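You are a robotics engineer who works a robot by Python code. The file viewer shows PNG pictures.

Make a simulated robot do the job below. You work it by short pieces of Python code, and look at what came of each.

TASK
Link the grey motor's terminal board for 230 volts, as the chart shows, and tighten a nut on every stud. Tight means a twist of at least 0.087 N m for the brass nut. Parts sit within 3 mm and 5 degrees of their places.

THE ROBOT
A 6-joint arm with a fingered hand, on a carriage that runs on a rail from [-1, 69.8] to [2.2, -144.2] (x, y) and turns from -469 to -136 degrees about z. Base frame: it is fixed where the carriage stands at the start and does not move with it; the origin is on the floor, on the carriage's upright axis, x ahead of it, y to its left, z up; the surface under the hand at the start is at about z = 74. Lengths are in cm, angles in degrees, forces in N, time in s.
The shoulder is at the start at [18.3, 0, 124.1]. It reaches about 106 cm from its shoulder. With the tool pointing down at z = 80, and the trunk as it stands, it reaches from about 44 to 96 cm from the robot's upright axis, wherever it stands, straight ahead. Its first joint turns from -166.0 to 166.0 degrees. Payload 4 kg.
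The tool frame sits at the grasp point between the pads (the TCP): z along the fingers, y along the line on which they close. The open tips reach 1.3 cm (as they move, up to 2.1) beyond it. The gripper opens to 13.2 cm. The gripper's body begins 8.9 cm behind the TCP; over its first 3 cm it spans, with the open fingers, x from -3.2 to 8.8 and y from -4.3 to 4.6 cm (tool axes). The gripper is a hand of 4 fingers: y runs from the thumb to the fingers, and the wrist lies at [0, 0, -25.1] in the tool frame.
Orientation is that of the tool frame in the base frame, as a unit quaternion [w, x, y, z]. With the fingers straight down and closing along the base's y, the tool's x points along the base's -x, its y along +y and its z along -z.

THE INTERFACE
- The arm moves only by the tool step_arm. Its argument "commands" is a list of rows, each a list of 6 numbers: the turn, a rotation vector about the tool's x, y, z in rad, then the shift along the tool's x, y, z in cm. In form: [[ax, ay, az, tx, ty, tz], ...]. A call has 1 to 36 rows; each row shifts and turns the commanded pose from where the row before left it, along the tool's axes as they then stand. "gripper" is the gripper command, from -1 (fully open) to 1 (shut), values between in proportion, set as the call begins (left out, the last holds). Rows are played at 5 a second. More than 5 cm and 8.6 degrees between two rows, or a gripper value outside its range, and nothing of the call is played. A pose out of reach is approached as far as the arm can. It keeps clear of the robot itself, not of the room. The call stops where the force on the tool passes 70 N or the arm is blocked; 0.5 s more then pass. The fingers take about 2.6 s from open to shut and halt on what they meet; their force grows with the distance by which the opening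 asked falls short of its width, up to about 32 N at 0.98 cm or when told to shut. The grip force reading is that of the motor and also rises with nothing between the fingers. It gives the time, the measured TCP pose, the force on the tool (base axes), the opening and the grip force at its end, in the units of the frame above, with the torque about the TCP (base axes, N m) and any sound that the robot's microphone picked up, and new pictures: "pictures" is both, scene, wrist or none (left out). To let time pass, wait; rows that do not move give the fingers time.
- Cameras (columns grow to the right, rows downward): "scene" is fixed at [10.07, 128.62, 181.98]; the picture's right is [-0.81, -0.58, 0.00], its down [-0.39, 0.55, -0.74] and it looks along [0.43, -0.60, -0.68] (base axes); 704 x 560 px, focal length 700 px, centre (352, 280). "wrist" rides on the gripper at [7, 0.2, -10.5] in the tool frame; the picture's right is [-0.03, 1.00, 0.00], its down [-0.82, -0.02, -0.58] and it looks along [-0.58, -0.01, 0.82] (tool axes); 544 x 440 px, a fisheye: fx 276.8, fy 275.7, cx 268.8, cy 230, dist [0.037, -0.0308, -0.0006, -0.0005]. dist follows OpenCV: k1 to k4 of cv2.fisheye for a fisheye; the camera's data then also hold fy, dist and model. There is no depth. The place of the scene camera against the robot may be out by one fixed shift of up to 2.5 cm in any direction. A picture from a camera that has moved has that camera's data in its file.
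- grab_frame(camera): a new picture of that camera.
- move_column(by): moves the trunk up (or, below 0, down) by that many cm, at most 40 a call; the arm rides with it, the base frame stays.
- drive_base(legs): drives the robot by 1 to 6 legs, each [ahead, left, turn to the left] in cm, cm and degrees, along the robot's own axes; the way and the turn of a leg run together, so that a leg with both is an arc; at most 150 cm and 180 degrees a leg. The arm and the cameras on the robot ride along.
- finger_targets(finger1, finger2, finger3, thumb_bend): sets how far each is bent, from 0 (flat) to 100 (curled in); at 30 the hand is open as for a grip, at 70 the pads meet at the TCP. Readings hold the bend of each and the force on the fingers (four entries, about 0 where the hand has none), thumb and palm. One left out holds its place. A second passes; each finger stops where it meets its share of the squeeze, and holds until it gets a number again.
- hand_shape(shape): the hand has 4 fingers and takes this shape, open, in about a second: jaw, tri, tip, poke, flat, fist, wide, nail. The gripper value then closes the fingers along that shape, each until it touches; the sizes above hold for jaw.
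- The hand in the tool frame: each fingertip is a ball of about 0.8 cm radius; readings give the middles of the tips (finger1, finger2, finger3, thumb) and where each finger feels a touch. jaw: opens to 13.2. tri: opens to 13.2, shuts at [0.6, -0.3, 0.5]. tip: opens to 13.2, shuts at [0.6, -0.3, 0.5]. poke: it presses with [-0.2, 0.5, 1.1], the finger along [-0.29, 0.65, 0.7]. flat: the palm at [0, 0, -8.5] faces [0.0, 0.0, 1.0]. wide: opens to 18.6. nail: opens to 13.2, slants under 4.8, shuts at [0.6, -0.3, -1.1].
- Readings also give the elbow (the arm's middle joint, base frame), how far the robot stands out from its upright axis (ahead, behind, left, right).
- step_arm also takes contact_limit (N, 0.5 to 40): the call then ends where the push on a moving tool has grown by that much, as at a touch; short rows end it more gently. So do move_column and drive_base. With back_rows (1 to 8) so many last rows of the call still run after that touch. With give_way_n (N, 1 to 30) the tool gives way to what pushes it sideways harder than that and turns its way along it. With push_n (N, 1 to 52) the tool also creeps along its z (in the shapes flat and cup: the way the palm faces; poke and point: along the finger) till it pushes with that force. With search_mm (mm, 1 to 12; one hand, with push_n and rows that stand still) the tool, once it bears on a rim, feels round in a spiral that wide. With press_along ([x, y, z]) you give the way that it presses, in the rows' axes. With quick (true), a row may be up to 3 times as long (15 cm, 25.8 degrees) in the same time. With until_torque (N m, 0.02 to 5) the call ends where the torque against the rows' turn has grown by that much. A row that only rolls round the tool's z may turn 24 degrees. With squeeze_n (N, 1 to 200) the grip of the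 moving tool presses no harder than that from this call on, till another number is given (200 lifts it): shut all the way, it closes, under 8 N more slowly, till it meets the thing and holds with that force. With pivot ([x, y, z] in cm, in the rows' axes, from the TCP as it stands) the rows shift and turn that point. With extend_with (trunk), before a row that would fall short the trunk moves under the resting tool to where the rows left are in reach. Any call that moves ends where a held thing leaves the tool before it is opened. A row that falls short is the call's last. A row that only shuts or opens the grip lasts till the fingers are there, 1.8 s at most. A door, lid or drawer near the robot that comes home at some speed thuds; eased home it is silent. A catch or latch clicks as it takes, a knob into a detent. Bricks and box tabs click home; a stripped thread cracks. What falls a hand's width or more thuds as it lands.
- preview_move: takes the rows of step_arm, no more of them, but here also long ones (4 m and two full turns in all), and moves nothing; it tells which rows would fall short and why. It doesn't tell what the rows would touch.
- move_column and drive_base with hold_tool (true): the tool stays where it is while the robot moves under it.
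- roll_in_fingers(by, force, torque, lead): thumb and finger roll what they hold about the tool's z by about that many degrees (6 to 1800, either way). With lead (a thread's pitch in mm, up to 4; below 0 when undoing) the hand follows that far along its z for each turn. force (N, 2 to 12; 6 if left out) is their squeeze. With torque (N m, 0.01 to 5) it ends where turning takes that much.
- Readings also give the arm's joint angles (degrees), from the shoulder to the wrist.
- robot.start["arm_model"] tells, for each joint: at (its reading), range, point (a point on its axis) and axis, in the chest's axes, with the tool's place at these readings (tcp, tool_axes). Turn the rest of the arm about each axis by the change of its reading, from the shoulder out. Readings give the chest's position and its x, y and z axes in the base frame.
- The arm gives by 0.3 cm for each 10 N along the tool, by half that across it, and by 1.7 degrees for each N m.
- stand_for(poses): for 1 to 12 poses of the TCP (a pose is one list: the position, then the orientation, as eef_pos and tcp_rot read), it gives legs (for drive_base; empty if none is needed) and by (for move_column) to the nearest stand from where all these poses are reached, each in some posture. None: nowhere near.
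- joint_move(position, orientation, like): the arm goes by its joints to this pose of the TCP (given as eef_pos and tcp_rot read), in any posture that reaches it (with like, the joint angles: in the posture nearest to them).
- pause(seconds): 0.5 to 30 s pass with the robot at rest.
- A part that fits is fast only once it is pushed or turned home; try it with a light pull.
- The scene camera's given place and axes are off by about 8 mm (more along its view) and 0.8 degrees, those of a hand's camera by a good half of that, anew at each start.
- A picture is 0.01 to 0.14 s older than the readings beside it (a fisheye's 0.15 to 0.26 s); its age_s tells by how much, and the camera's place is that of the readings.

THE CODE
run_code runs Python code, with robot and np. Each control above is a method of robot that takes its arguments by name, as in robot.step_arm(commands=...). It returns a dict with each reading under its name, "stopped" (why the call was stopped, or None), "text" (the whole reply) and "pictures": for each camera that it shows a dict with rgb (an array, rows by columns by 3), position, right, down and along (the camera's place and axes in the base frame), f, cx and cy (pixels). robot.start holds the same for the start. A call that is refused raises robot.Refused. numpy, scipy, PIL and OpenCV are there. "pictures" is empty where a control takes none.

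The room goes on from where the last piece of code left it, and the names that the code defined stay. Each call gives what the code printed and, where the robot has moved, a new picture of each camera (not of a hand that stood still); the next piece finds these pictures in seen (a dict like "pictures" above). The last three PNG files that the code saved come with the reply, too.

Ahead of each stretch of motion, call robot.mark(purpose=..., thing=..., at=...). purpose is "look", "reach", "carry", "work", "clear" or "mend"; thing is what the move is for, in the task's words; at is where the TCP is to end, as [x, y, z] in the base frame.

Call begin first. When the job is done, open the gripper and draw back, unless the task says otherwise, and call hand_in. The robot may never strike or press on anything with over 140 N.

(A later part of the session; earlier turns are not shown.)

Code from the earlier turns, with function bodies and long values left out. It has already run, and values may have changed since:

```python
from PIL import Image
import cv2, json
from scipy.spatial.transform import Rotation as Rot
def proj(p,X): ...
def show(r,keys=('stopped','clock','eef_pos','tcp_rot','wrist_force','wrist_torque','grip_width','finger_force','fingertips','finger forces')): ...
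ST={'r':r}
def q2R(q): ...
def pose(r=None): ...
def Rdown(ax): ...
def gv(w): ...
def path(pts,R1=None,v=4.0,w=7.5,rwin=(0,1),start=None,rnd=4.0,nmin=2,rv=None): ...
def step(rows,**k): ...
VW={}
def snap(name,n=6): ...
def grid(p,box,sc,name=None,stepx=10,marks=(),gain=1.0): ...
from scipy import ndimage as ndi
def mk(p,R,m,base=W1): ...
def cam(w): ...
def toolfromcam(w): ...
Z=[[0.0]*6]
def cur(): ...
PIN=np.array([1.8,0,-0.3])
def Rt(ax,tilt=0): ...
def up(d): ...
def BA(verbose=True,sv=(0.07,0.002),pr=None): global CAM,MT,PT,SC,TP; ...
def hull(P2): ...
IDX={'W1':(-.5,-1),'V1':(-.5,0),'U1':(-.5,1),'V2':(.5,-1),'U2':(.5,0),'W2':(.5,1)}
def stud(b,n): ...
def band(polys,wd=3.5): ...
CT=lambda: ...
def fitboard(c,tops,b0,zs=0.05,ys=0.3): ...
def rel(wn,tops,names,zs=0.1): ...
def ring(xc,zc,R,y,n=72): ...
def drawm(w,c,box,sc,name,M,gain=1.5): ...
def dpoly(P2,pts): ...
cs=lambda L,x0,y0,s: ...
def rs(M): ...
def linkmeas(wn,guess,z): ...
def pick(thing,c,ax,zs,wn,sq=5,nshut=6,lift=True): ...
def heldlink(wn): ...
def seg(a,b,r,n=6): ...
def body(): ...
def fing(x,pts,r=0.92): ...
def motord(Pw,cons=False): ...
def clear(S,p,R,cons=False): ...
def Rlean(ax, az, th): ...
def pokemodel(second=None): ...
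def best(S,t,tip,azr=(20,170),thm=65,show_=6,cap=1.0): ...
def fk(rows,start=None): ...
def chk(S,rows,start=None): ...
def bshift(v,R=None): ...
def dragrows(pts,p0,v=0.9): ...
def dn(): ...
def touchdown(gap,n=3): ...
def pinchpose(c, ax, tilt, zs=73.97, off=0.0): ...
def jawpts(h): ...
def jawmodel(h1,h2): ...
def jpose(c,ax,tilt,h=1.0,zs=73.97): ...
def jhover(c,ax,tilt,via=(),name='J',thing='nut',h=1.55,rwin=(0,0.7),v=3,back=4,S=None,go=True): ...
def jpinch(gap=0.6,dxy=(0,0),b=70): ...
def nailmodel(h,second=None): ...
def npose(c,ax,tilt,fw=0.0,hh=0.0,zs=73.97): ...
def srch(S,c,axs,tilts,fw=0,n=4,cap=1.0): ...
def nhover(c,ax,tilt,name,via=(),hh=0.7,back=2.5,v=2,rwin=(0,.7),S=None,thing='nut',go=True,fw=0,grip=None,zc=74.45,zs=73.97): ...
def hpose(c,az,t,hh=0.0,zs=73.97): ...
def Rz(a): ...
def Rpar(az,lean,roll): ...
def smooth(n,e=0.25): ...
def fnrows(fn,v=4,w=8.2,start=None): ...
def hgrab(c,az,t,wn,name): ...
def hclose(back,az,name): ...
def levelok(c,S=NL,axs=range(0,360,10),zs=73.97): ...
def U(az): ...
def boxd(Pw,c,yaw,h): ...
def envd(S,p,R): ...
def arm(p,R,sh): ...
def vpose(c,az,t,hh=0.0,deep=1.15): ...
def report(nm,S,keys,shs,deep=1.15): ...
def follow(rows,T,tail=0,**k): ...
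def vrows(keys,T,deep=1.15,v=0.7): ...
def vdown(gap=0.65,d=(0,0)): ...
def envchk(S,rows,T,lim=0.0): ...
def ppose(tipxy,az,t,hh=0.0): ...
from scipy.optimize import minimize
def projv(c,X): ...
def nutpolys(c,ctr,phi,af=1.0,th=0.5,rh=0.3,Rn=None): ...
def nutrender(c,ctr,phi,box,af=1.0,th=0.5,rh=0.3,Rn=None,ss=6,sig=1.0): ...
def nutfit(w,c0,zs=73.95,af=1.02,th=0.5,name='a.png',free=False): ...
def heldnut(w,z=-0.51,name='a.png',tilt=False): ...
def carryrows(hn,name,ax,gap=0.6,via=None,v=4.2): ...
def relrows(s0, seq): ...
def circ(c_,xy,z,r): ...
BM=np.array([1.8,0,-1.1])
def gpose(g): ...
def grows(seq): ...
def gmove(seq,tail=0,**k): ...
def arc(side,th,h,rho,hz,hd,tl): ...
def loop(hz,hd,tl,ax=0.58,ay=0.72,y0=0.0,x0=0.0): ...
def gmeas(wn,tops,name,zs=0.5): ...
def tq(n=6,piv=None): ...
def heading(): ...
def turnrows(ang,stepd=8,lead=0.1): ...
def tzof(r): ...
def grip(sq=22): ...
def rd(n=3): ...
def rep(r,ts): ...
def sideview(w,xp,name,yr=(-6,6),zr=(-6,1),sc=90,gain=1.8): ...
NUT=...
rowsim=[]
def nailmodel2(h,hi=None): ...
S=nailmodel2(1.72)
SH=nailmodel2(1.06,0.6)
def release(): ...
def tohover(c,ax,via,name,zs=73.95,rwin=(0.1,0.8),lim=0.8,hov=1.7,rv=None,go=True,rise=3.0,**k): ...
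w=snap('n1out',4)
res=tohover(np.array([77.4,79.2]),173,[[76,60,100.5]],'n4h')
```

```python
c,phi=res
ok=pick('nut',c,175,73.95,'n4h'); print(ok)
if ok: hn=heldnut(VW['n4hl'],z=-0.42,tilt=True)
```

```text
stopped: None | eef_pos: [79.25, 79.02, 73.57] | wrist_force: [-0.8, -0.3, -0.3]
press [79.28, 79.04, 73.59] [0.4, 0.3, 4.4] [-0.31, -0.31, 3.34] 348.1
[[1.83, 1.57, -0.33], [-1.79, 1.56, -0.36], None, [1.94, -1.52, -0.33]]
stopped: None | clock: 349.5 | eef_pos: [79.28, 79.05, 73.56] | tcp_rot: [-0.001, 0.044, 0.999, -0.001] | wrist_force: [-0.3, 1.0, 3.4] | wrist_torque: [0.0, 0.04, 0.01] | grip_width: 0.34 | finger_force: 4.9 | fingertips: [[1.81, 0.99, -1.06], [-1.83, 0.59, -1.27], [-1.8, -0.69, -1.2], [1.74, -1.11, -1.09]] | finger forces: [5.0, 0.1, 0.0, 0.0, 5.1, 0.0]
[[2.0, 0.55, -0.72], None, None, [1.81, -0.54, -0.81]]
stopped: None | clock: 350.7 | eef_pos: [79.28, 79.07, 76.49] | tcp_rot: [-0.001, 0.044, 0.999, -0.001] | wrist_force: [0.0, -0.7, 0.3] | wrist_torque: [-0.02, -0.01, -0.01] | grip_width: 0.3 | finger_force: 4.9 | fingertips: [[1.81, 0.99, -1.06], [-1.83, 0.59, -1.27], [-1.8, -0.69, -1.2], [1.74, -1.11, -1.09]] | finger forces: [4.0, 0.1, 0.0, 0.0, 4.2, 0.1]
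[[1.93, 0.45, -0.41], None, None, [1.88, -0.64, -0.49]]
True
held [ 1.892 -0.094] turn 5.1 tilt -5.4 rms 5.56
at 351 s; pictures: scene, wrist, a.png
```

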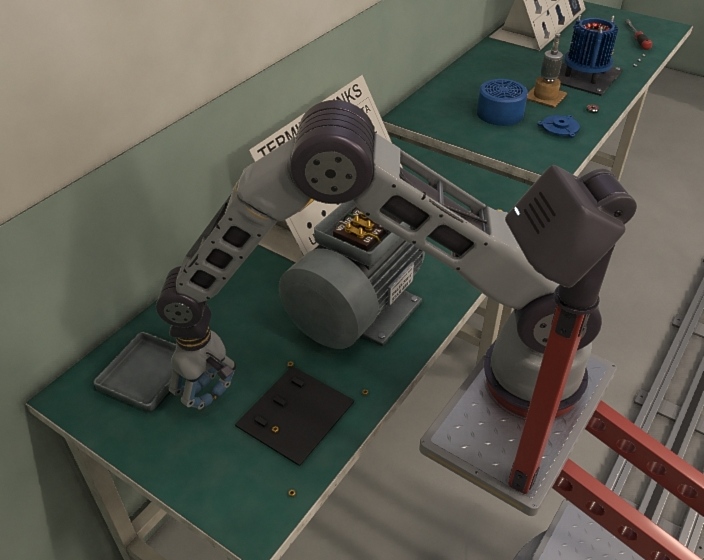

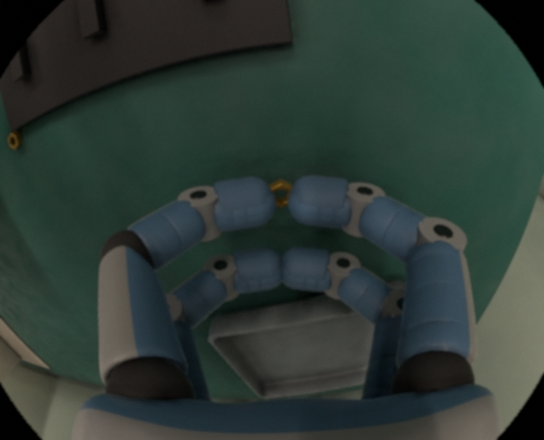

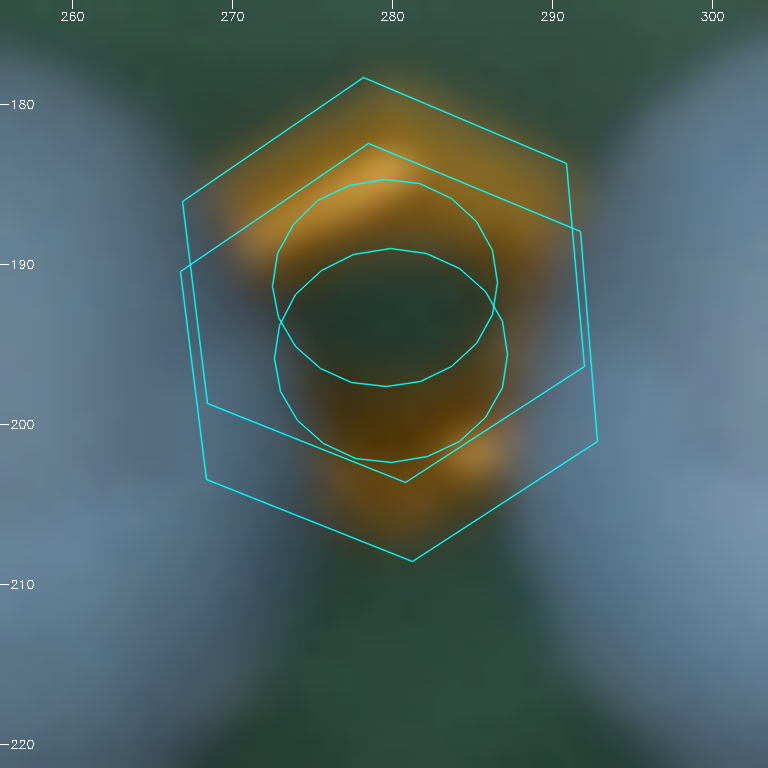

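```python
B=[70.43,40.87,0.7,97.28]
def carry(hn,name,ax,via,vn,gap=0.6,tilt=0,rwin=(0.2,0.88),go=True,rv=None,**k):
    Rg=Rt(ax,tilt); T=cur(); tgt=np.r_[stud(B,name),97.28+gap+0.25]-Rg.apply(hn)
    rows=path(via+[[tgt[0],tgt[1]+0.8,101.0],tgt],Rg,v=4.3,w=8.3,start=T,rnd=6,rwin=rwin,rv=rv); ok=envchk(SH,rows,T,0.5)
    print([np.round(p,1).tolist() for p,_ in fk(rows,T)][-6:])
    if not(ok and go): return None
    robot.mark(purpose='carry',thing='nut',at=tgt.tolist())
    r=follow(rows,T,tail=2,**k); show(r,('stopped','clock','eef_pos','wrist_force','finger forces','touch','joint angles'))
    w=snap(vn,12); studview(vn); return r
def studview(vn,name='a.png',skip=()):
    w=VW[vn]; c_=cam(w); U_={n:proj(c_,[*stud(B,n),97.28]) for n in IDX}; ims=[]
    print({n:u.round(1).tolist() for n,u in U_.items()})
    for n,u in U_.items():
        a=u.round().astype(int); im=grid(w,(a[0]-18,a[1]-22,a[0]+18,a[1]+14),10,None,5,[u],1.5); cv2.putText(im,n,(300,345),0,0.8,(255,255,255),2); ims.append(im)
    Image.fromarray(np.vstack([np.hstack(ims[:3]),np.hstack(ims[3:])])).save(name)
hn=np.array([1.87,-0.08,-0.42])
r=carry(hn,'U2',148,[[79.3,78.5,88],[76.5,62,100]],'n4a')
```

```text
{'motor': 3.36, 'mat': 6.54, 'ridge': 7.7, 'lid': 4.97} 16
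every row is in reach
[[75.2, 52.8, 100.4], [74.6, 48.6, 100.6], [74.0, 44.5, 100.8], [73.6, 41.4, 100.3], [73.5, 40.2, 98.7], [73.5, 40.0, 97.7]]
stopped: None | clock: 354.4 | eef_pos: [73.5, 39.88, 97.71] | wrist_force: [0.2, -0.2, -1.0] | finger forces: [3.9, 0.1, 0.0, 0.0, 4.1, 0.0] | touch: [[1.92, 0.39, -0.41], None, None, [1.9, -0.65, -0.48]] | joint angles: [10.5, 13.9, 0.0, 117.0, 0.1, 49.1, -68.5]
{'W1': [192.1, 169.1], 'V1': [242.8, 132.9], 'U1': [301.4, 95.3], 'V2': [230.8, 213.2], 'U2': [280.4, 183.3], 'W2': [335.6, 151.3]}
at 354 s; pictures: scene, wrist, a.png
```

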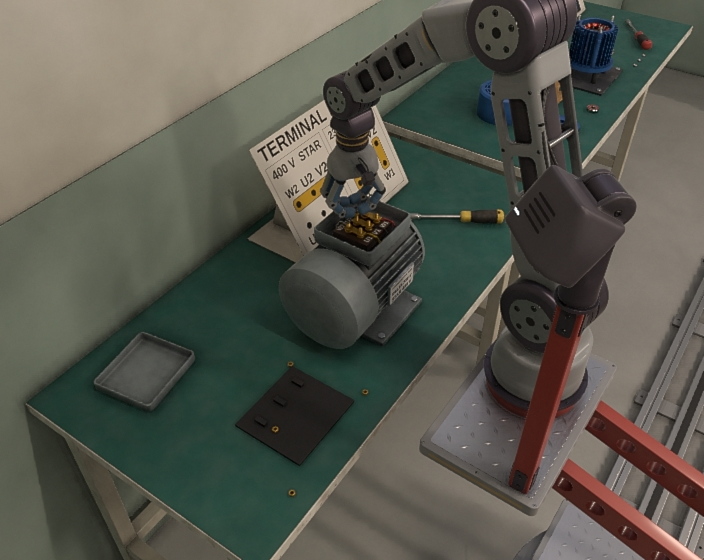

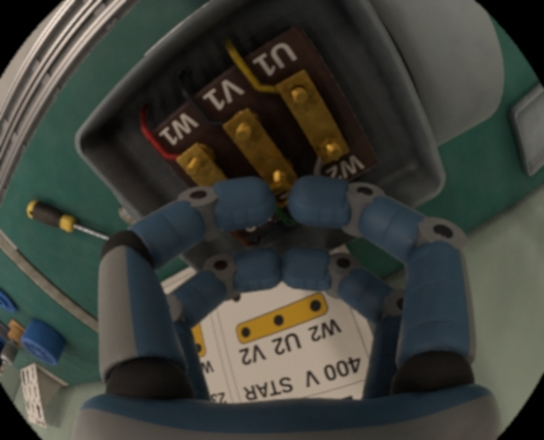

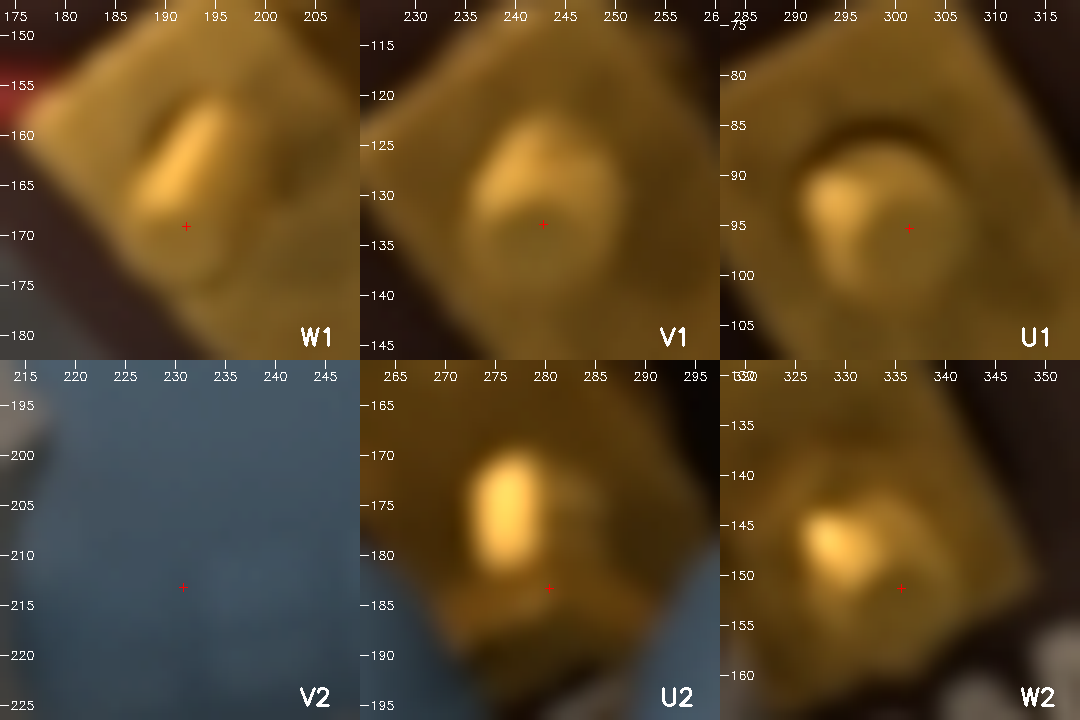

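```python
def seton(vn,tops,name,hn,vo):
    w=VW[vn]; x,e=fitboard(cam(w),tops,[70.43,40.87,0.7,97.28],zs=0.2,ys=0.15); p,R=toolfromcam(w)
    d=np.r_[stud(x,name),x[3]]-(p+R.apply(hn)); gap=-d[2]-0.25; print(x,e.round(1),'stud from nut (base)',d,'gap',gap)
    robot.mark(purpose='carry',thing='nut',at=(p+[d[0],d[1],-gap-0.55]).tolist())
    rows=[bshift([d[0]*.7,d[1]*.7,-gap*0.3],R),bshift([d[0]*.3,d[1]*.3,-gap*0.45],R),bshift([0,0,-gap*0.25],R)]+[bshift([0,0,-0.11],R)]*7
    r=step(rows,contact_limit=2.5); show(r,('stopped','clock','eef_pos','wrist_force','finger forces','touch'))
    r=step(Z*2); print(r['mean force'],'sank',p[2]-r['eef_pos'][2]-gap)
    w=snap(vo,8); a=grid(w,(255,165,305,220),10,None,10,gain=2.2); b=grid(VW['n1d'],(255,165,305,220),10,None,10,gain=2.2); Image.fromarray(np.hstack([a,b])).save('a.png'); return r
r=seton('n4a',{'W1':(191.3,170.8),'V1':(242.2,135.3),'U1':(301.4,97.8),'W2':(335.8,154.3)},'U2',hn,'n4b')
```

```text
[70.484 40.816  0.534 97.382] [ 0.2  1.5  0.5 -0.1  0.  -0.4 -0.6 -1.  -1.1  0.5] stud from nut (base) [-0.002  0.026 -0.729] gap 0.4792294950668037
stopped: stopped in row 8: the force on the tool changed by as much as was asked; the commanded pose now lies on the row's line, as far along as the tool got | clock: 356.6 | eef_pos: [73.39, 39.96, 96.8] | wrist_force: [-0.1, 0.9, 1.3] | finger forces: [4.9, 0.0, 0.0, 0.0, 3.7, 0.1] | touch: [[1.82, 0.48, -0.41], None, None, [1.81, -0.48, -0.42]]
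[-0.6, 2.16, 0.4] sank 0.4121921005562683
at 357 s; pictures: scene, wrist, a.png
```

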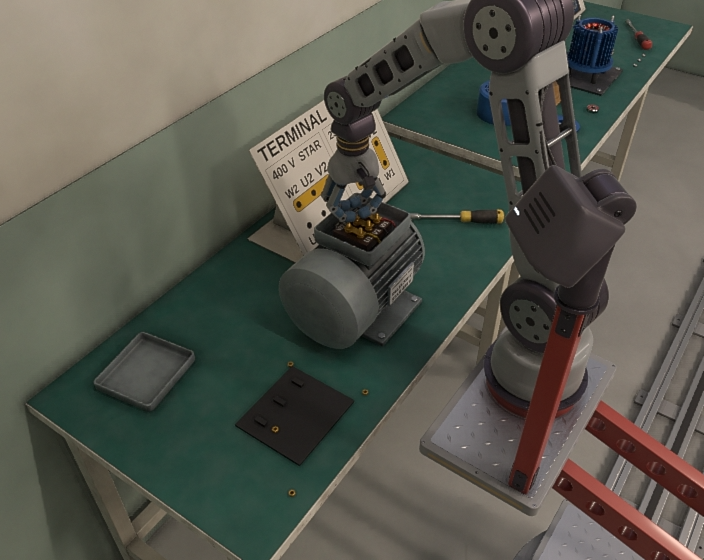

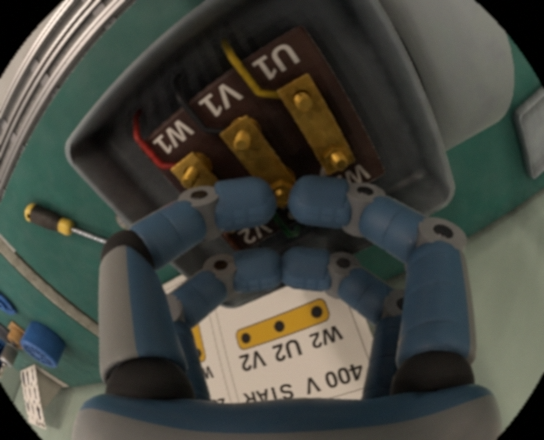

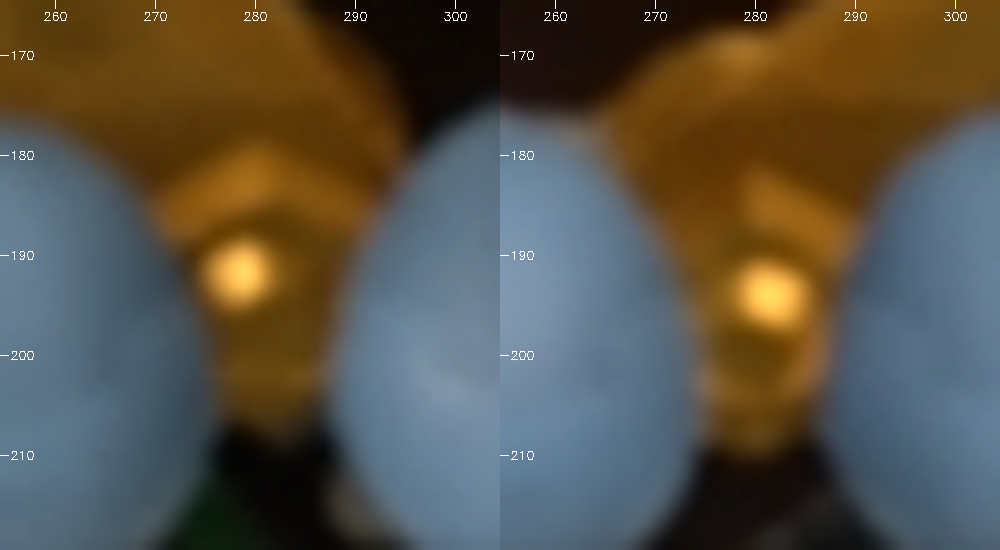

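```python
def start(ang,hn,vn,name):
    F=np.array(ST['r']['mean force']); R=pose()[1]; d=R.inv().apply([0,0,-1.]); n=int(np.ceil(ang/7))
    robot.mark(purpose='work',thing='nut',at=pose()[0].tolist())
    rows=[bshift([F[0]*0.03,F[1]*0.03,-0.04])]+[[*map(float,d*np.radians(ang/n)),0,0,0]]*n+Z*2
    r=step(rows,pivot=[float(a) for a in hn],push_n=2,press_along=[float(a) for a in d]); show(r,('stopped','clock','eef_pos','mean force','finger forces','touch')); print(heading())
    snap(vn,10); studview(vn)
start(13,[1.87,-0.04,-0.4],'n4c','U2')
```

```text
stopped: None | clock: 358.3 | eef_pos: [73.2, 39.5, 96.83] | mean force: [0.18, 1.12, 2.56] | finger forces: [4.8, 0.1, 0.0, 0.0, 4.0, 0.0] | touch: [[1.84, 0.42, -0.39], None, None, [1.94, -0.62, -0.48]]
135.07768906252187
{'W1': [190.0, 196.4], 'V1': [230.7, 149.5], 'U1': [281.2, 96.3], 'V2': [239.8, 232.4], 'U2': [282.8, 192.7], 'W2': [333.1, 147.0]}
at 358 s; pictures: scene, wrist, a.png
```

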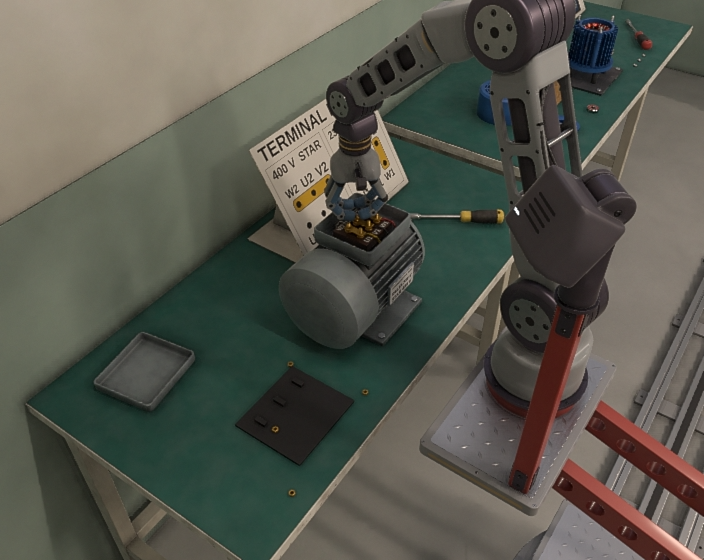

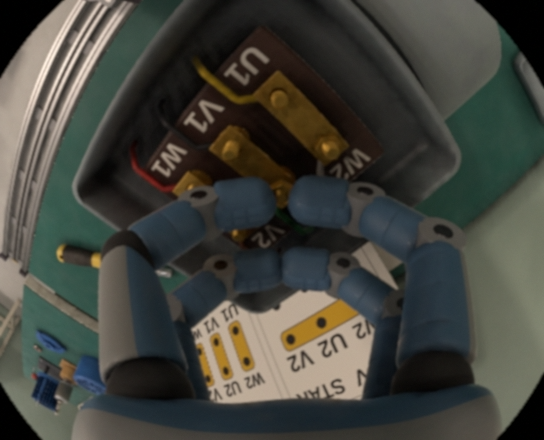

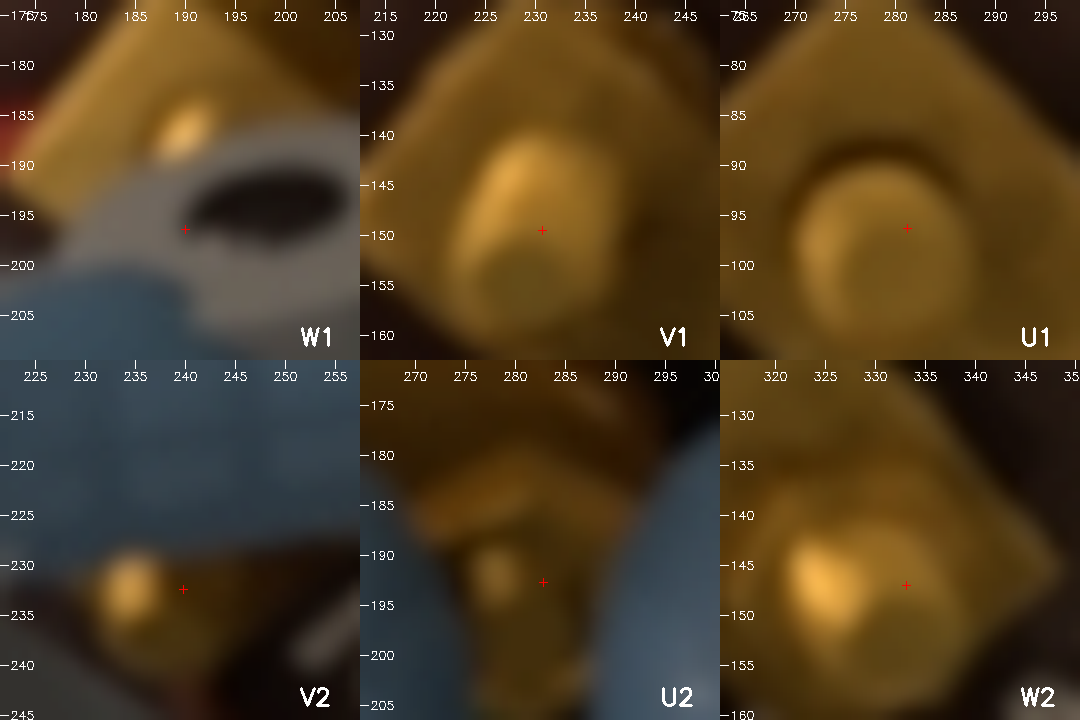

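```python
def gR(g): return Rdown(g[3])*Rot.from_euler('x',g[5] if len(g)>5 else 0,degrees=True)*Rot.from_euler('y',-g[4],degrees=True)
def gpose(g):
    R=gR(g); return -Rdown(g[3]).apply([g[0],g[1],0])+[0,0,g[2]]-R.apply(BM),R
def gmeas(wn,tops,name,zs=0.5):
    w=VW[wn]; c_=cam(w); x,e=fitboard(c_,tops,[70.45,40.88,0.7,97.27],zs=zs,ys=0.12); p,R=toolfromcam(w)
    bm=p+R.apply(BM); ey=R.apply([0,1,0]); hd=(np.degrees(np.arctan2(ey[1],ey[0]))+90)%360; ro=np.degrees(np.arcsin(-ey[2]))
    ex=(Rdown(hd)*Rot.from_euler('x',ro,degrees=True)).inv().apply(R.apply([1,0,0])); tl=np.degrees(np.arctan2(ex[2],ex[0]))
    d=Rdown(hd).inv().apply(np.r_[stud(x,name),x[3]]-bm); g=np.array([d[0],d[1],d[2],hd,tl,ro]); print('board',x,e.round(1),'\n g',g,'cmd',ST.get('g')); return g,x
def gclear(name,g,h,hi=None):
    p,R=gpose(g); p=p+np.r_[stud(B,name),0]; o={}
    for x in(1.8,-1.8):
        hh=h if x>0 or hi is None else hi
        for sg in(1,-1):
            P=[(hh,-1.1),(hh+2.15,-1.52),(hh*0.6+4.6,-4.25)]
            Q=np.vstack([np.linspace([x,sg*a[0],a[1]],[x,sg*b[0],b[1]],16) for a,b in zip(P[:-1],P[1:])]); Q=p+R.apply(Q); key=('pinch' if x>0 else 'idle')+('+' if sg>0 else '-')
            ds={}
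            for n in IDX:
                if n==name: continue
                rr=np.linalg.norm(Q[:,:2]-stud(B,n),axis=1); ds[n]=np.hypot(np.maximum(rr-0.27,0),np.maximum(Q[:,2],0)).min()-0.76
            din=np.minimum.reduce([Q[:,0]-64.4,76.3-Q[:,0],Q[:,1]-34.3,47.5-Q[:,1]]); ds['wall']=np.hypot(np.maximum(din,0),np.maximum(Q[:,2]+0.47,0)).min()-0.76
            k=min(ds,key=ds.get); o[key]=(round(float(ds[k]),2),k)
    return o
def gchk(name,seq,h,hi=None,ysc=1.0):
    O=[gclear(name,(g[0],g[1]*ysc,*g[2:]),h,hi) for g in seq]; print({k:min(o[k] for o in O) for k in O[0]})
def loop(hz,hd,tl,ax=0.58,ay=0.72,y0=0.0,x0=0.0,ro=0):
    return [(x0+x,y0+y,hz,hd,tl,ro) for x,y in[(-ax,0),(-ax*.95,ay),(0,ay*.93),(ax*.95,ay),(ax,0),(ax*.95,-ay),(0,-ay*.93),(-ax*.95,-ay)]]
g,x=gmeas('n4c',{'V1':(228.2,154.8),'U1':(280.3,101),'W2':(332,152.2),'V2':(237.3,236.8)},'U2')
print('as done on W2'); gchk('W2',loop(0.06,225,7,ax=0.85),1.28,ysc=0.6)
for hd in(201,249): gchk('W2',[(0,0,0.03,hd,7,0)],1.05,0.55)
for ro in(0,5,7,9):
    print(ro); gchk('U2',loop(0.1,135,7,ax=0.85,ro=ro),1.28,ysc=0.6)
for ro in(0,3,5):
    print('pinch',ro); 
    for hd in(111,123,135,147,159): gchk('U2',[(0,-0.014*ro,0.08,hd,7,ro)],1.05,0.55)
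```

```text
board [70.476 40.719  0.544 97.469] [ 0.9 -0.8 -1.9 -0.2 -0.1 -0.1  1.4  1.2 -1.3  0.4] 
 g [  0.01   -0.045   0.442 135.059  -0.131  -0.059] cmd [  0.03   0.02   0.05 233.     7.  ]
as done on W2
{'pinch+': (0.13, 'U1'), 'pinch-': (0.08, 'U2'), 'idle+': (0.21, 'wall'), 'idle-': (0.23, 'wall')}
{'pinch+': (0.49, 'wall'), 'pinch-': (-0.02, 'U2'), 'idle+': (0.57, 'wall'), 'idle-': (0.54, 'wall')}
{'pinch+': (0.04, 'U1'), 'pinch-': (1.03, 'wall'), 'idle+': (0.22, 'wall'), 'idle-': (0.4, 'wall')}
0
{'pinch+': (0.14, 'W2'), 'pinch-': (-0.27, 'W1'), 'idle+': (0.26, 'wall'), 'idle-': (-0.01, 'V2')}
5
{'pinch+': (0.11, 'W2'), 'pinch-': (-0.0, 'W1'), 'idle+': (0.15, 'wall'), 'idle-': (0.09, 'V2')}
7
{'pinch+': (0.11, 'W2'), 'pinch-': (0.11, 'W1'), 'idle+': (0.1, 'wall'), 'idle-': (0.12, 'V2')}
9
{'pinch+': (0.11, 'W2'), 'pinch-': (0.19, 'V1'), 'idle+': (0.05, 'wall'), 'idle-': (0.16, 'V2')}
pinch 0
{'pinch+': (1.03, 'wall'), 'pinch-': (0.01, 'V1'), 'idle+': (0.8, 'wall'), 'idle-': (0.13, 'V2')}
{'pinch+': (1.3, 'wall'), 'pinch-': (0.24, 'W1'), 'idle+': (0.67, 'wall'), 'idle-': (0.39, 'V2')}
{'pinch+': (0.97, 'W2'), 'pinch-': (-0.06, 'W1'), 'idle+': (0.61, 'wall'), 'idle-': (0.73, 'V2')}
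{'pinch+': (0.54, 'W2'), 'pinch-': (0.12, 'W1'), 'idle+': (0.57, 'wall'), 'idle-': (1.15, 'V2')}
{'pinch+': (0.06, 'W2'), 'pinch-': (0.12, 'V2'), 'idle+': (0.56, 'wall'), 'idle-': (0.9, 'wall')}
pinch 3
{'pinch+': (0.88, 'wall'), 'pinch-': (0.08, 'V1'), 'idle+': (0.64, 'wall'), 'idle-': (0.17, 'V2')}
{'pinch+': (1.16, 'wall'), 'pinch-': (0.36, 'W1'), 'idle+': (0.52, 'wall'), 'idle-': (0.44, 'V2')}
{'pinch+': (0.96, 'W2'), 'pinch-': (0.11, 'W1'), 'idle+': (0.48, 'wall'), 'idle-': (0.79, 'V2')}
{'pinch+': (0.51, 'W2'), 'pinch-': (0.26, 'W1'), 'idle+': (0.46, 'wall'), 'idle-': (1.21, 'V2')}
{'pinch+': (0.01, 'W2'), 'pinch-': (0.19, 'V2'), 'idle+': (0.48, 'wall'), 'idle-': (0.9, 'wall')}
pinch 5
{'pinch+': (0.78, 'wall'), 'pinch-': (0.14, 'V1'), 'idle+': (0.54, 'wall'), 'idle-': (0.19, 'V2')}
{'pinch+': (1.06, 'wall'), 'pinch-': (0.46, 'W1'), 'idle+': (0.42, 'wall'), 'idle-': (0.47, 'V2')}
{'pinch+': (0.96, 'W2'), 'pinch-': (0.23, 'W1'), 'idle+': (0.39, 'wall'), 'idle-': (0.83, 'V2')}
{'pinch+': (0.5, 'W2'), 'pinch-': (0.36, 'W1'), 'idle+': (0.38, 'wall'), 'idle-': (1.24, 'wall')}
{'pinch+': (-0.01, 'W2'), 'pinch-': (0.24, 'V2'), 'idle+': (0.4, 'wall'), 'idle-': (0.9, 'wall')}
at 358 s; pictures: none, as the robot has not moved
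```

```python
def spin(n,hz,hd,tl,ro=0,pre=(),vn='sp',ref=None,ax=0.85,ay=0.72,**k):
    y0=-0.009*ro; L=loop(hz,hd,tl,ax=ax,ay=ay,y0=y0,ro=ro); C=L[5:]+L[:5]
    seq=list(pre)+C*n; seq[-1]=(0.6,y0,hz,hd,tl,ro)
    robot.mark(purpose='work',thing='nut',at=pose()[0].tolist())
    r=gmove(seq,tail=min(2,36-len(seq)),**k)
    w=snap(vn,8); ims=[grid(w,(250,155,315,220),8,None,10,gain=2.0)]
    if ref: ims=[grid(VW[ref],(250,155,315,220),8,None,10,gain=2.0)]+ims
    Image.fromarray(np.hstack(ims)).save('a.png'); return r
ST['g']=np.array([0.01,-0.04,0.37,135,0,0])
pre=[(0.01,-0.04,0.37,135,0,0),(0.2,-0.05,0.25,135,3.5,3.5),(0.6,-0.06,0.12,135,7,7)]
r=spin(3,0.1,135,7,7,pre=pre,vn='n4d',gripper=gv(1.0),squeeze_n=10); print(r['fingertips']); studview('n4d','b.png')
```

```text
None 364.9 [73.47, 39.04, 96.73] F [0.06, -0.14, -0.38] [0.1, 0.1, 0.0, 0.0, 0.0, 0.1] None
[[1.82, 1.23, -1.07], [-1.71, 1.36, -1.19], [-1.7, -1.29, -1.06], [1.76, -1.15, -1.11]]
{'W1': [190.1, 185.3], 'V1': [229.8, 141.5], 'U1': [283.4, 87.8], 'V2': [240.3, 222.8], 'U2': [284.3, 187.7], 'W2': [339.8, 144.5]}
at 365 s; pictures: scene, wrist, a.png, b.png
```

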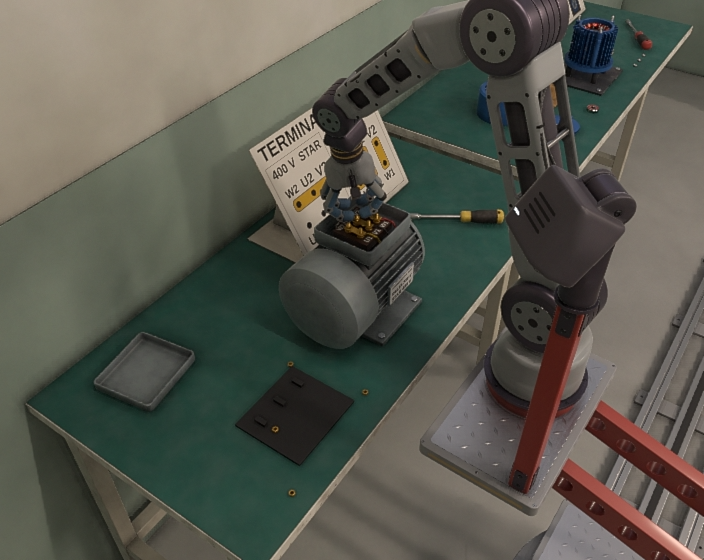

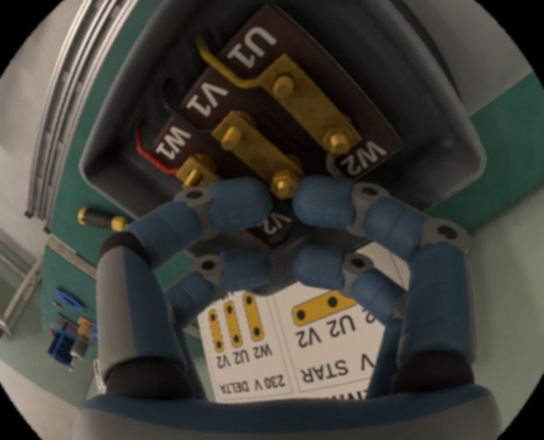

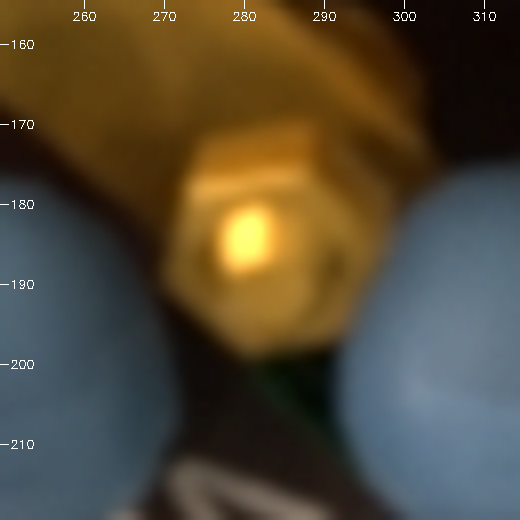

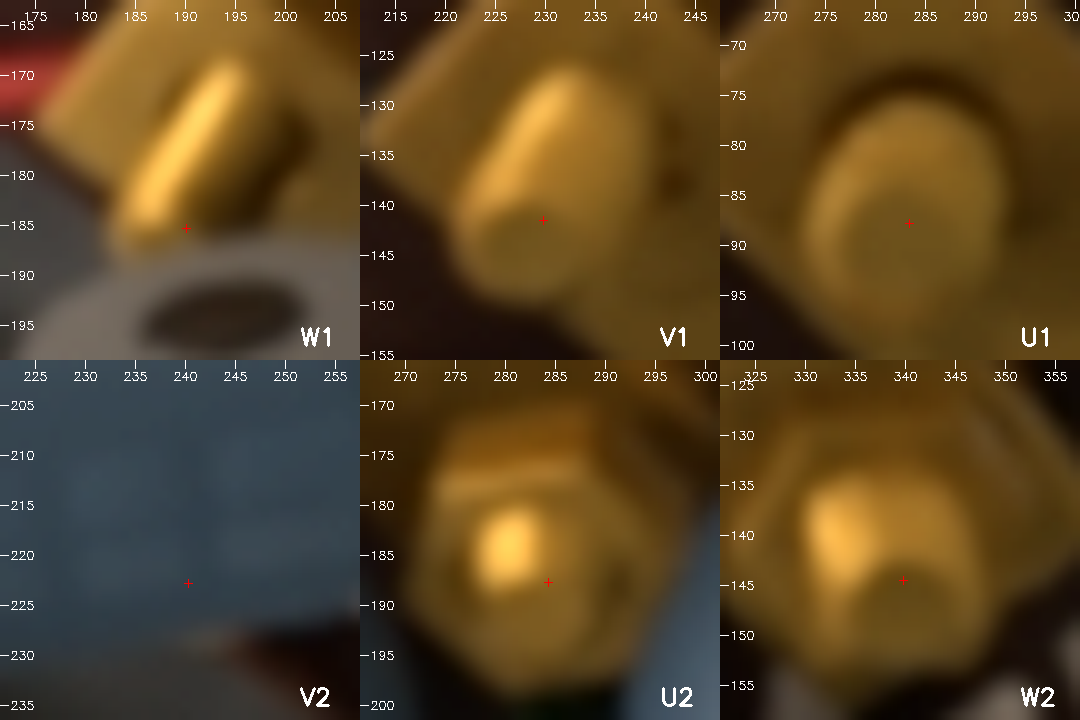

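```python
g,x=gmeas('n4d',{'V1':(227.7,144.5),'U1':(282.3,90.3),'W2':(339.6,148),'U2':(283,191.3),'W1':(187.7,188.5)},'U2')
if abs(g[2]-0.1)<0.08:
    r=spin(4,0.1,135,7,7,vn='n4e',ref='n4d')
    if np.linalg.norm(r['mean force'])<1.5: r=spin(4,0.1,135,7,7,vn='n4f',ref='n4e')
```

```text
board [70.429 40.831  0.625 97.497] [ 0.1  0.3 -0.5 -0.3 -0.1 -0.3  0.3  0.2  0.3  0.2 -0.6  0.5] 
 g [  0.535   0.011   0.074 135.003   7.133   6.902] cmd [  0.6    -0.063   0.1   135.      7.      7.   ]
None 372.1 [73.49, 38.99, 96.7] F [0.07, 0.16, 0.08] [0.1, 0.0, 0.0, 0.0, 0.0, 0.1] None
None 379.0 [73.66, 39.05, 96.72] F [0.15, 0.06, -0.03] [0.0, 0.0, 0.1, 0.1, 0.0, 0.0] None
at 379 s; pictures: scene, wrist, a.png
```

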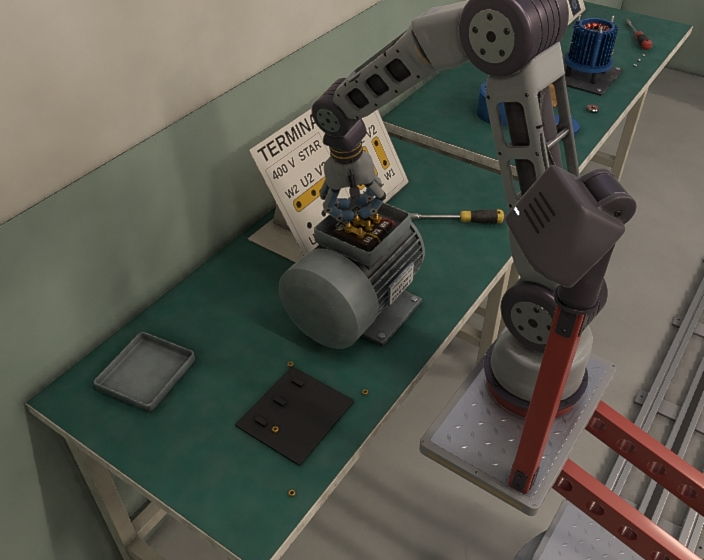

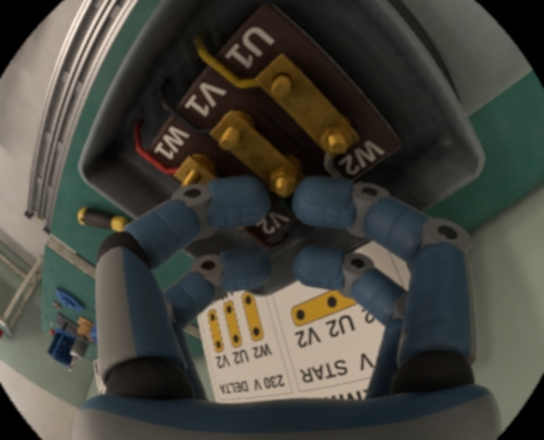

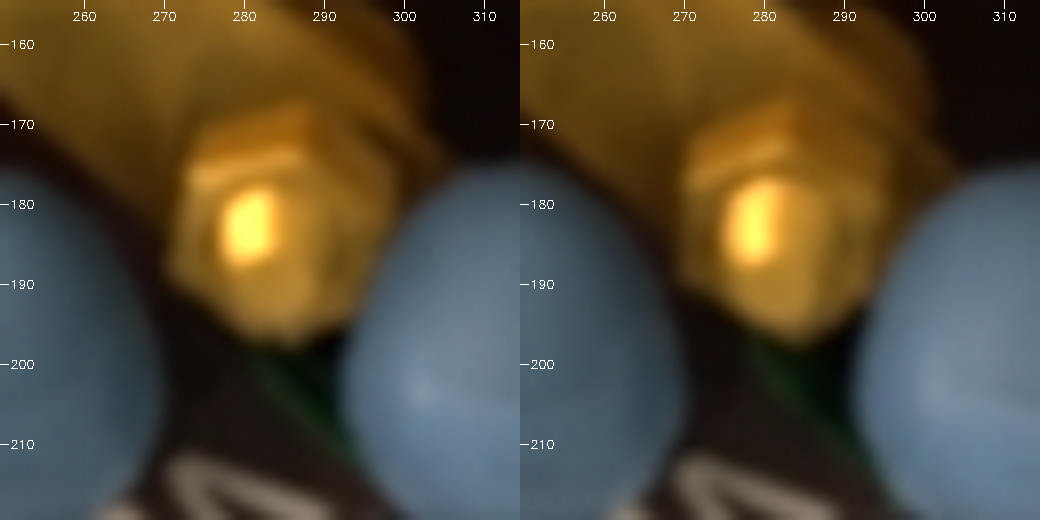

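```python
r=spin(4,0.09,135,7,7,vn='n4g',ref='n4f')
```

```text
None 386.2 [73.52, 38.98, 96.57] F [0.25, 0.14, -0.03] [0.0, 0.1, 0.1, 0.0, 0.1, 0.0] None
at 386 s; pictures: scene, wrist, a.png
```

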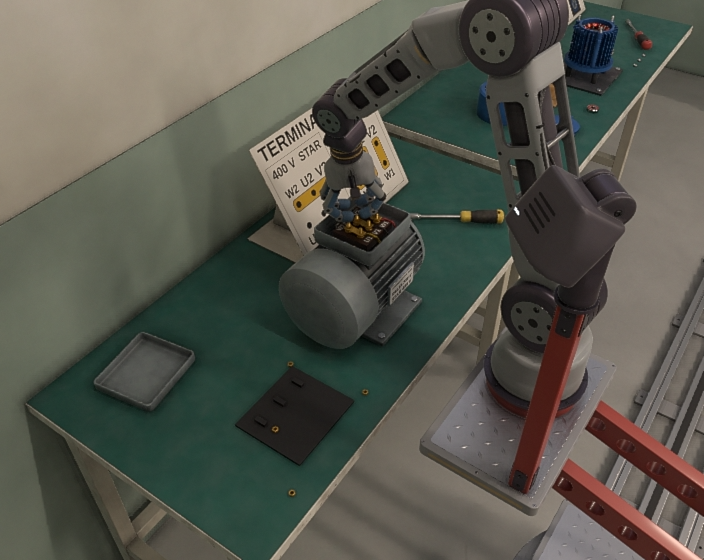

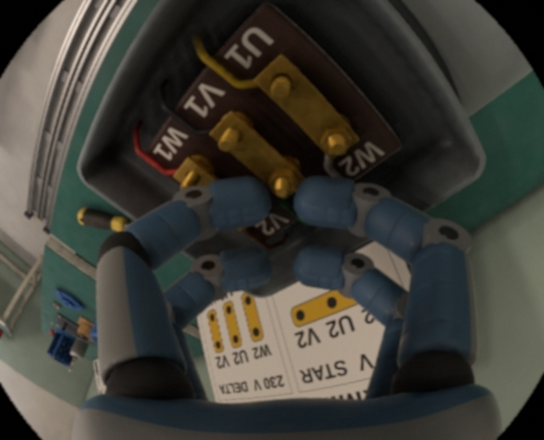

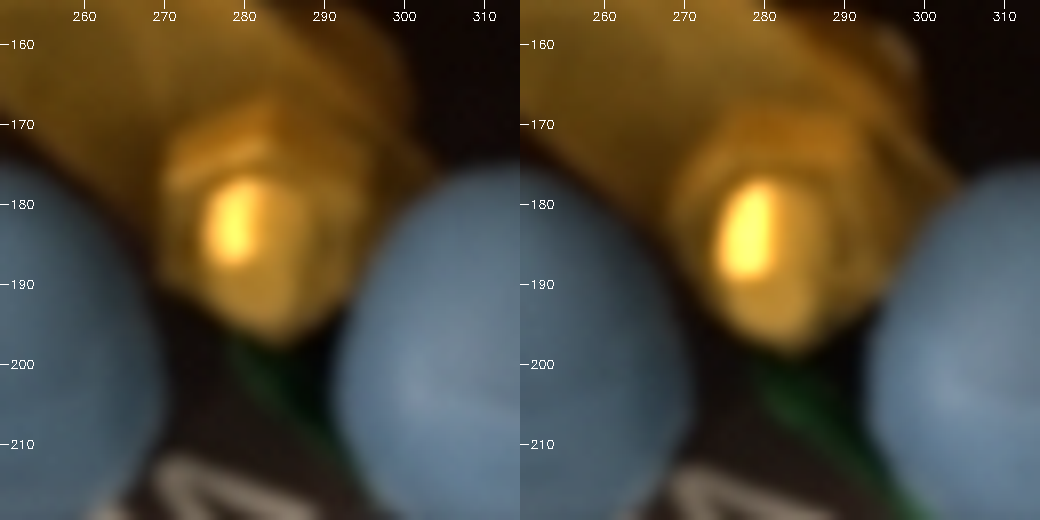

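```python
def nutang(vn,g=None,top=-0.53,name='b.png',half=0.2):
    w=VW[vn]; g=ST['g'] if g is None else g; p,R=gpose(g); c_=mk(p,R,MT)
    I=ndi.gaussian_filter(w['rgb'][...,0].astype(float),0.7); gy,gx=np.gradient(I)
    blue=ndi.binary_dilation(ndi.gaussian_filter(w['rgb'][...,2].astype(float)-w['rgb'][...,0],1)>5,iterations=2)
    cd=c_['position'][:2]/np.linalg.norm(c_['position'][:2])
    def score(dx,dy,ph):
        a=np.radians(ph+60*np.arange(7)); H=np.c_[np.cos(a),np.sin(a)]*0.59+[dx,dy]; s=0
        Tp=projv(c_,np.c_[H,np.full(7,top)]); Bt=projv(c_,np.c_[H,np.full(7,top-0.5)])
        for i in range(6):
            near=np.array([np.cos(a[i]+.524),np.sin(a[i]+.524)])@cd
            for E,wt in [((Tp[i],Tp[i+1]),1.0)]+([((Bt[i],Bt[i+1]),0.6)] if near>0.3 else []):
                d=E[1]-E[0]; n=np.array([-d[1],d[0]])/np.linalg.norm(d); P=E[0]+np.linspace(.12,.88,7)[:,None]*d; co=[P[:,1],P[:,0]]
                v=ndi.map_coordinates(gx,co,order=1)*n[0]+ndi.map_coordinates(gy,co,order=1)*n[1]; t=ndi.map_coordinates(gx,co,order=1)*n[1]-ndi.map_coordinates(gy,co,order=1)*n[0]
                ok=~blue[P[:,1].round().astype(int),P[:,0].round().astype(int)]
                s+=wt*np.sum(ok*(np.sqrt(np.abs(v))-0.7*np.sqrt(np.abs(t))))
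        return s
    best=max(((score(dx,dy,ph),dx,dy,ph) for dx in np.arange(-half,half+.01,.05) for dy in np.arange(-half,half+.01,.05) for ph in range(0,60,5)))
    gg=minimize(lambda x:-score(x[0],x[1],x[2]*100),[best[1],best[2],best[3]/100],method='Nelder-Mead',options=dict(initial_simplex=np.array([best[1],best[2],best[3]/100])+np.vstack([np.zeros(3),0.025*np.eye(3)]),xatol=.003,fatol=.05)); dx,dy,ph=gg.x; ph*=100
    u=proj(c_,[dx,dy,top]).round().astype(int); box=(u[0]-24,u[1]-26,u[0]+24,u[1]+20)
    Image.fromarray(np.hstack([grid(w,box,11,None,10,gain=2.2),grid(w,box,11,None,10,nutpolys(c_,np.array([dx,dy,top-0.25]),ph+30)[:2],2.2)])).save(name)
    al=g[3]+((ph-g[3]+30)%60-30); off=Rdown(g[3]).inv().apply([dx,dy,0]); print('flats square at heading %.1f'%al,'stud offset',off[:2].round(2),'score %.1f'%-gg.fun); return al
al=nutang('n4g')
```

```text
flats square at heading 151.5 stud offset [-0.16 -0.01] score 79.4
at 386 s; pictures: b.png
```

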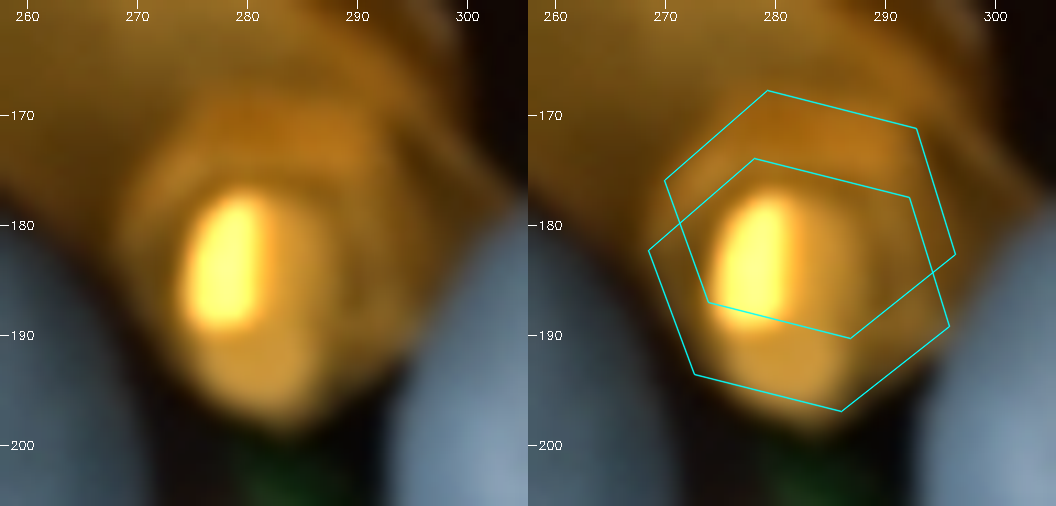

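```python
def grip(sq=30):
    r=step(Z*3,gripper=1,squeeze_n=sq); ts=[]
    for i in range(3):
        r=step(Z*2); ts.append(tzof(r))
        if min(r['finger forces'][0],r['finger forces'][4])>0.75*sq: break
    rep(r,ts); return float(np.mean(ts[-2:])),min(r['finger forces'][0],r['finger forces'][4])
ST['g']=np.array([0.5,-0.04,0.065,135,7,7])
robot.mark(purpose='work',thing='nut',at=pose()[0].tolist())
r=gmove([(0.3,-0.04,0.12,141,7,5.5),(0.05,-0.04,0.13,147,7,4),(0.0,-0.04,0.13,152,7,3)],contact_limit=4)
t0,fN=grip(30)
w=snap('n4i',6); grid(w,(255,165,310,220),9,'a.png',10,gain=2.2)
```

```text
None 387.2 [73.72, 39.73, 96.79] F [0.0, -0.2, 0.0] [0.0, 0.1, 0.0, 0.0, 0.0, 0.0] None
hd 152.4 [0.066] mean 0.066 F [-1.4  0.8 -0.7] 25.2 25.0 [1.89, 0.48, -0.32] [2.19, -0.31, -0.35] 389.1
at 389 s; pictures: scene, wrist, a.png
```

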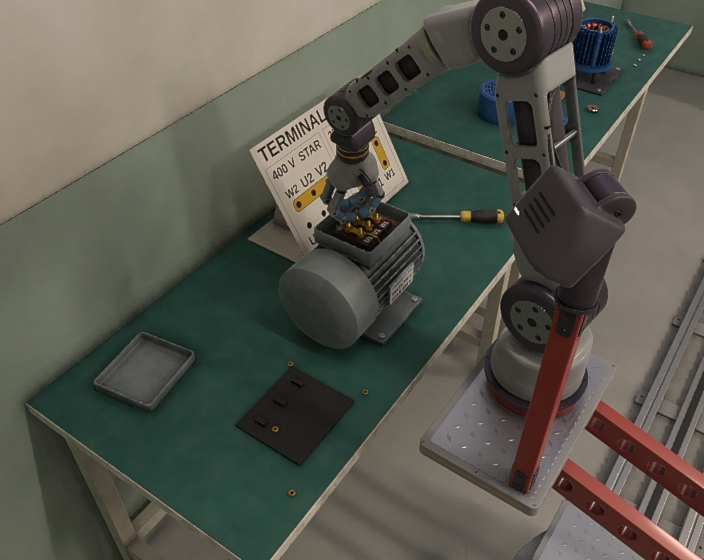

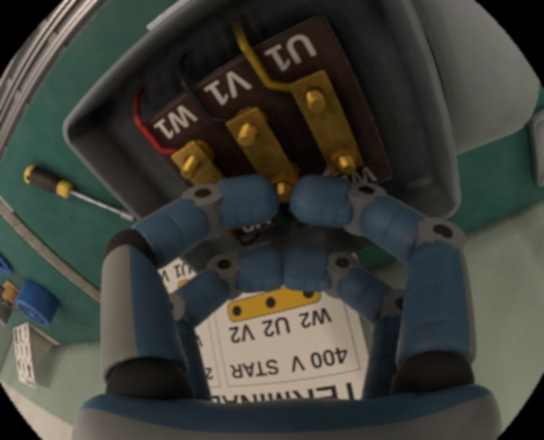

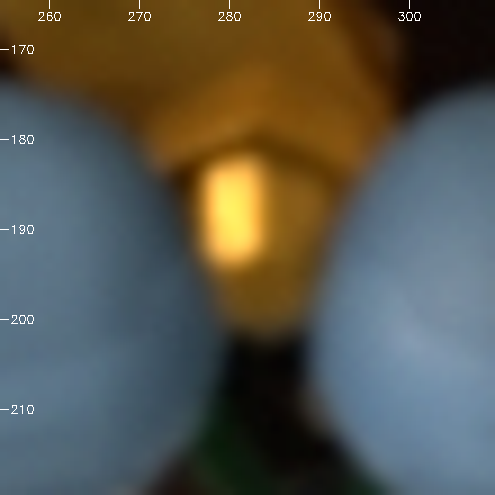

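```python
def twist(ang,lim,stepd=3):
    r=ST['r']; t=r['touch']; piv=[(t[0][0]+t[3][0])/2,(t[0][1]+t[3][1])/2,-0.35]; ST['piv']=np.array(piv); h0=heading()
    r=step(turnrows(ang,stepd),pivot=piv,**({'until_torque':lim} if lim else {})); print(r['stopped'],'turned %.1f'%((h0-heading()+180)%360-180),'pivot',np.round(piv,2))
    ts=[tzof(r)]+rd(2); rep(ST['r'],ts); return r,ts
def tzof(r):
    R=q2R(r['tcp_rot']); d=R.apply(ST.get('piv',BM))/100; F=np.array(r.get('mean force') or r['wrist_force']); return r['wrist_torque'][2]-np.cross(d,F)[2]
r,ts=twist(40,0.085)
w=snap('n4j',6); grid(w,(255,165,310,220),9,'a.png',10,gain=2.2)
```

```text
stopped in row 14: the torque grew by the amount asked; the commanded pose is now the measured one turned 39.4 pivot [ 2.04  0.08 -0.35]
hd 112.9 [0.048 0.049 0.042] mean 0.046 F [-0.7  0.5  0.1] 26.0 25.6 [1.97, 0.49, -0.12] [2.22, -0.49, -0.31] 396.0
at 396 s; pictures: scene, wrist, a.png
```

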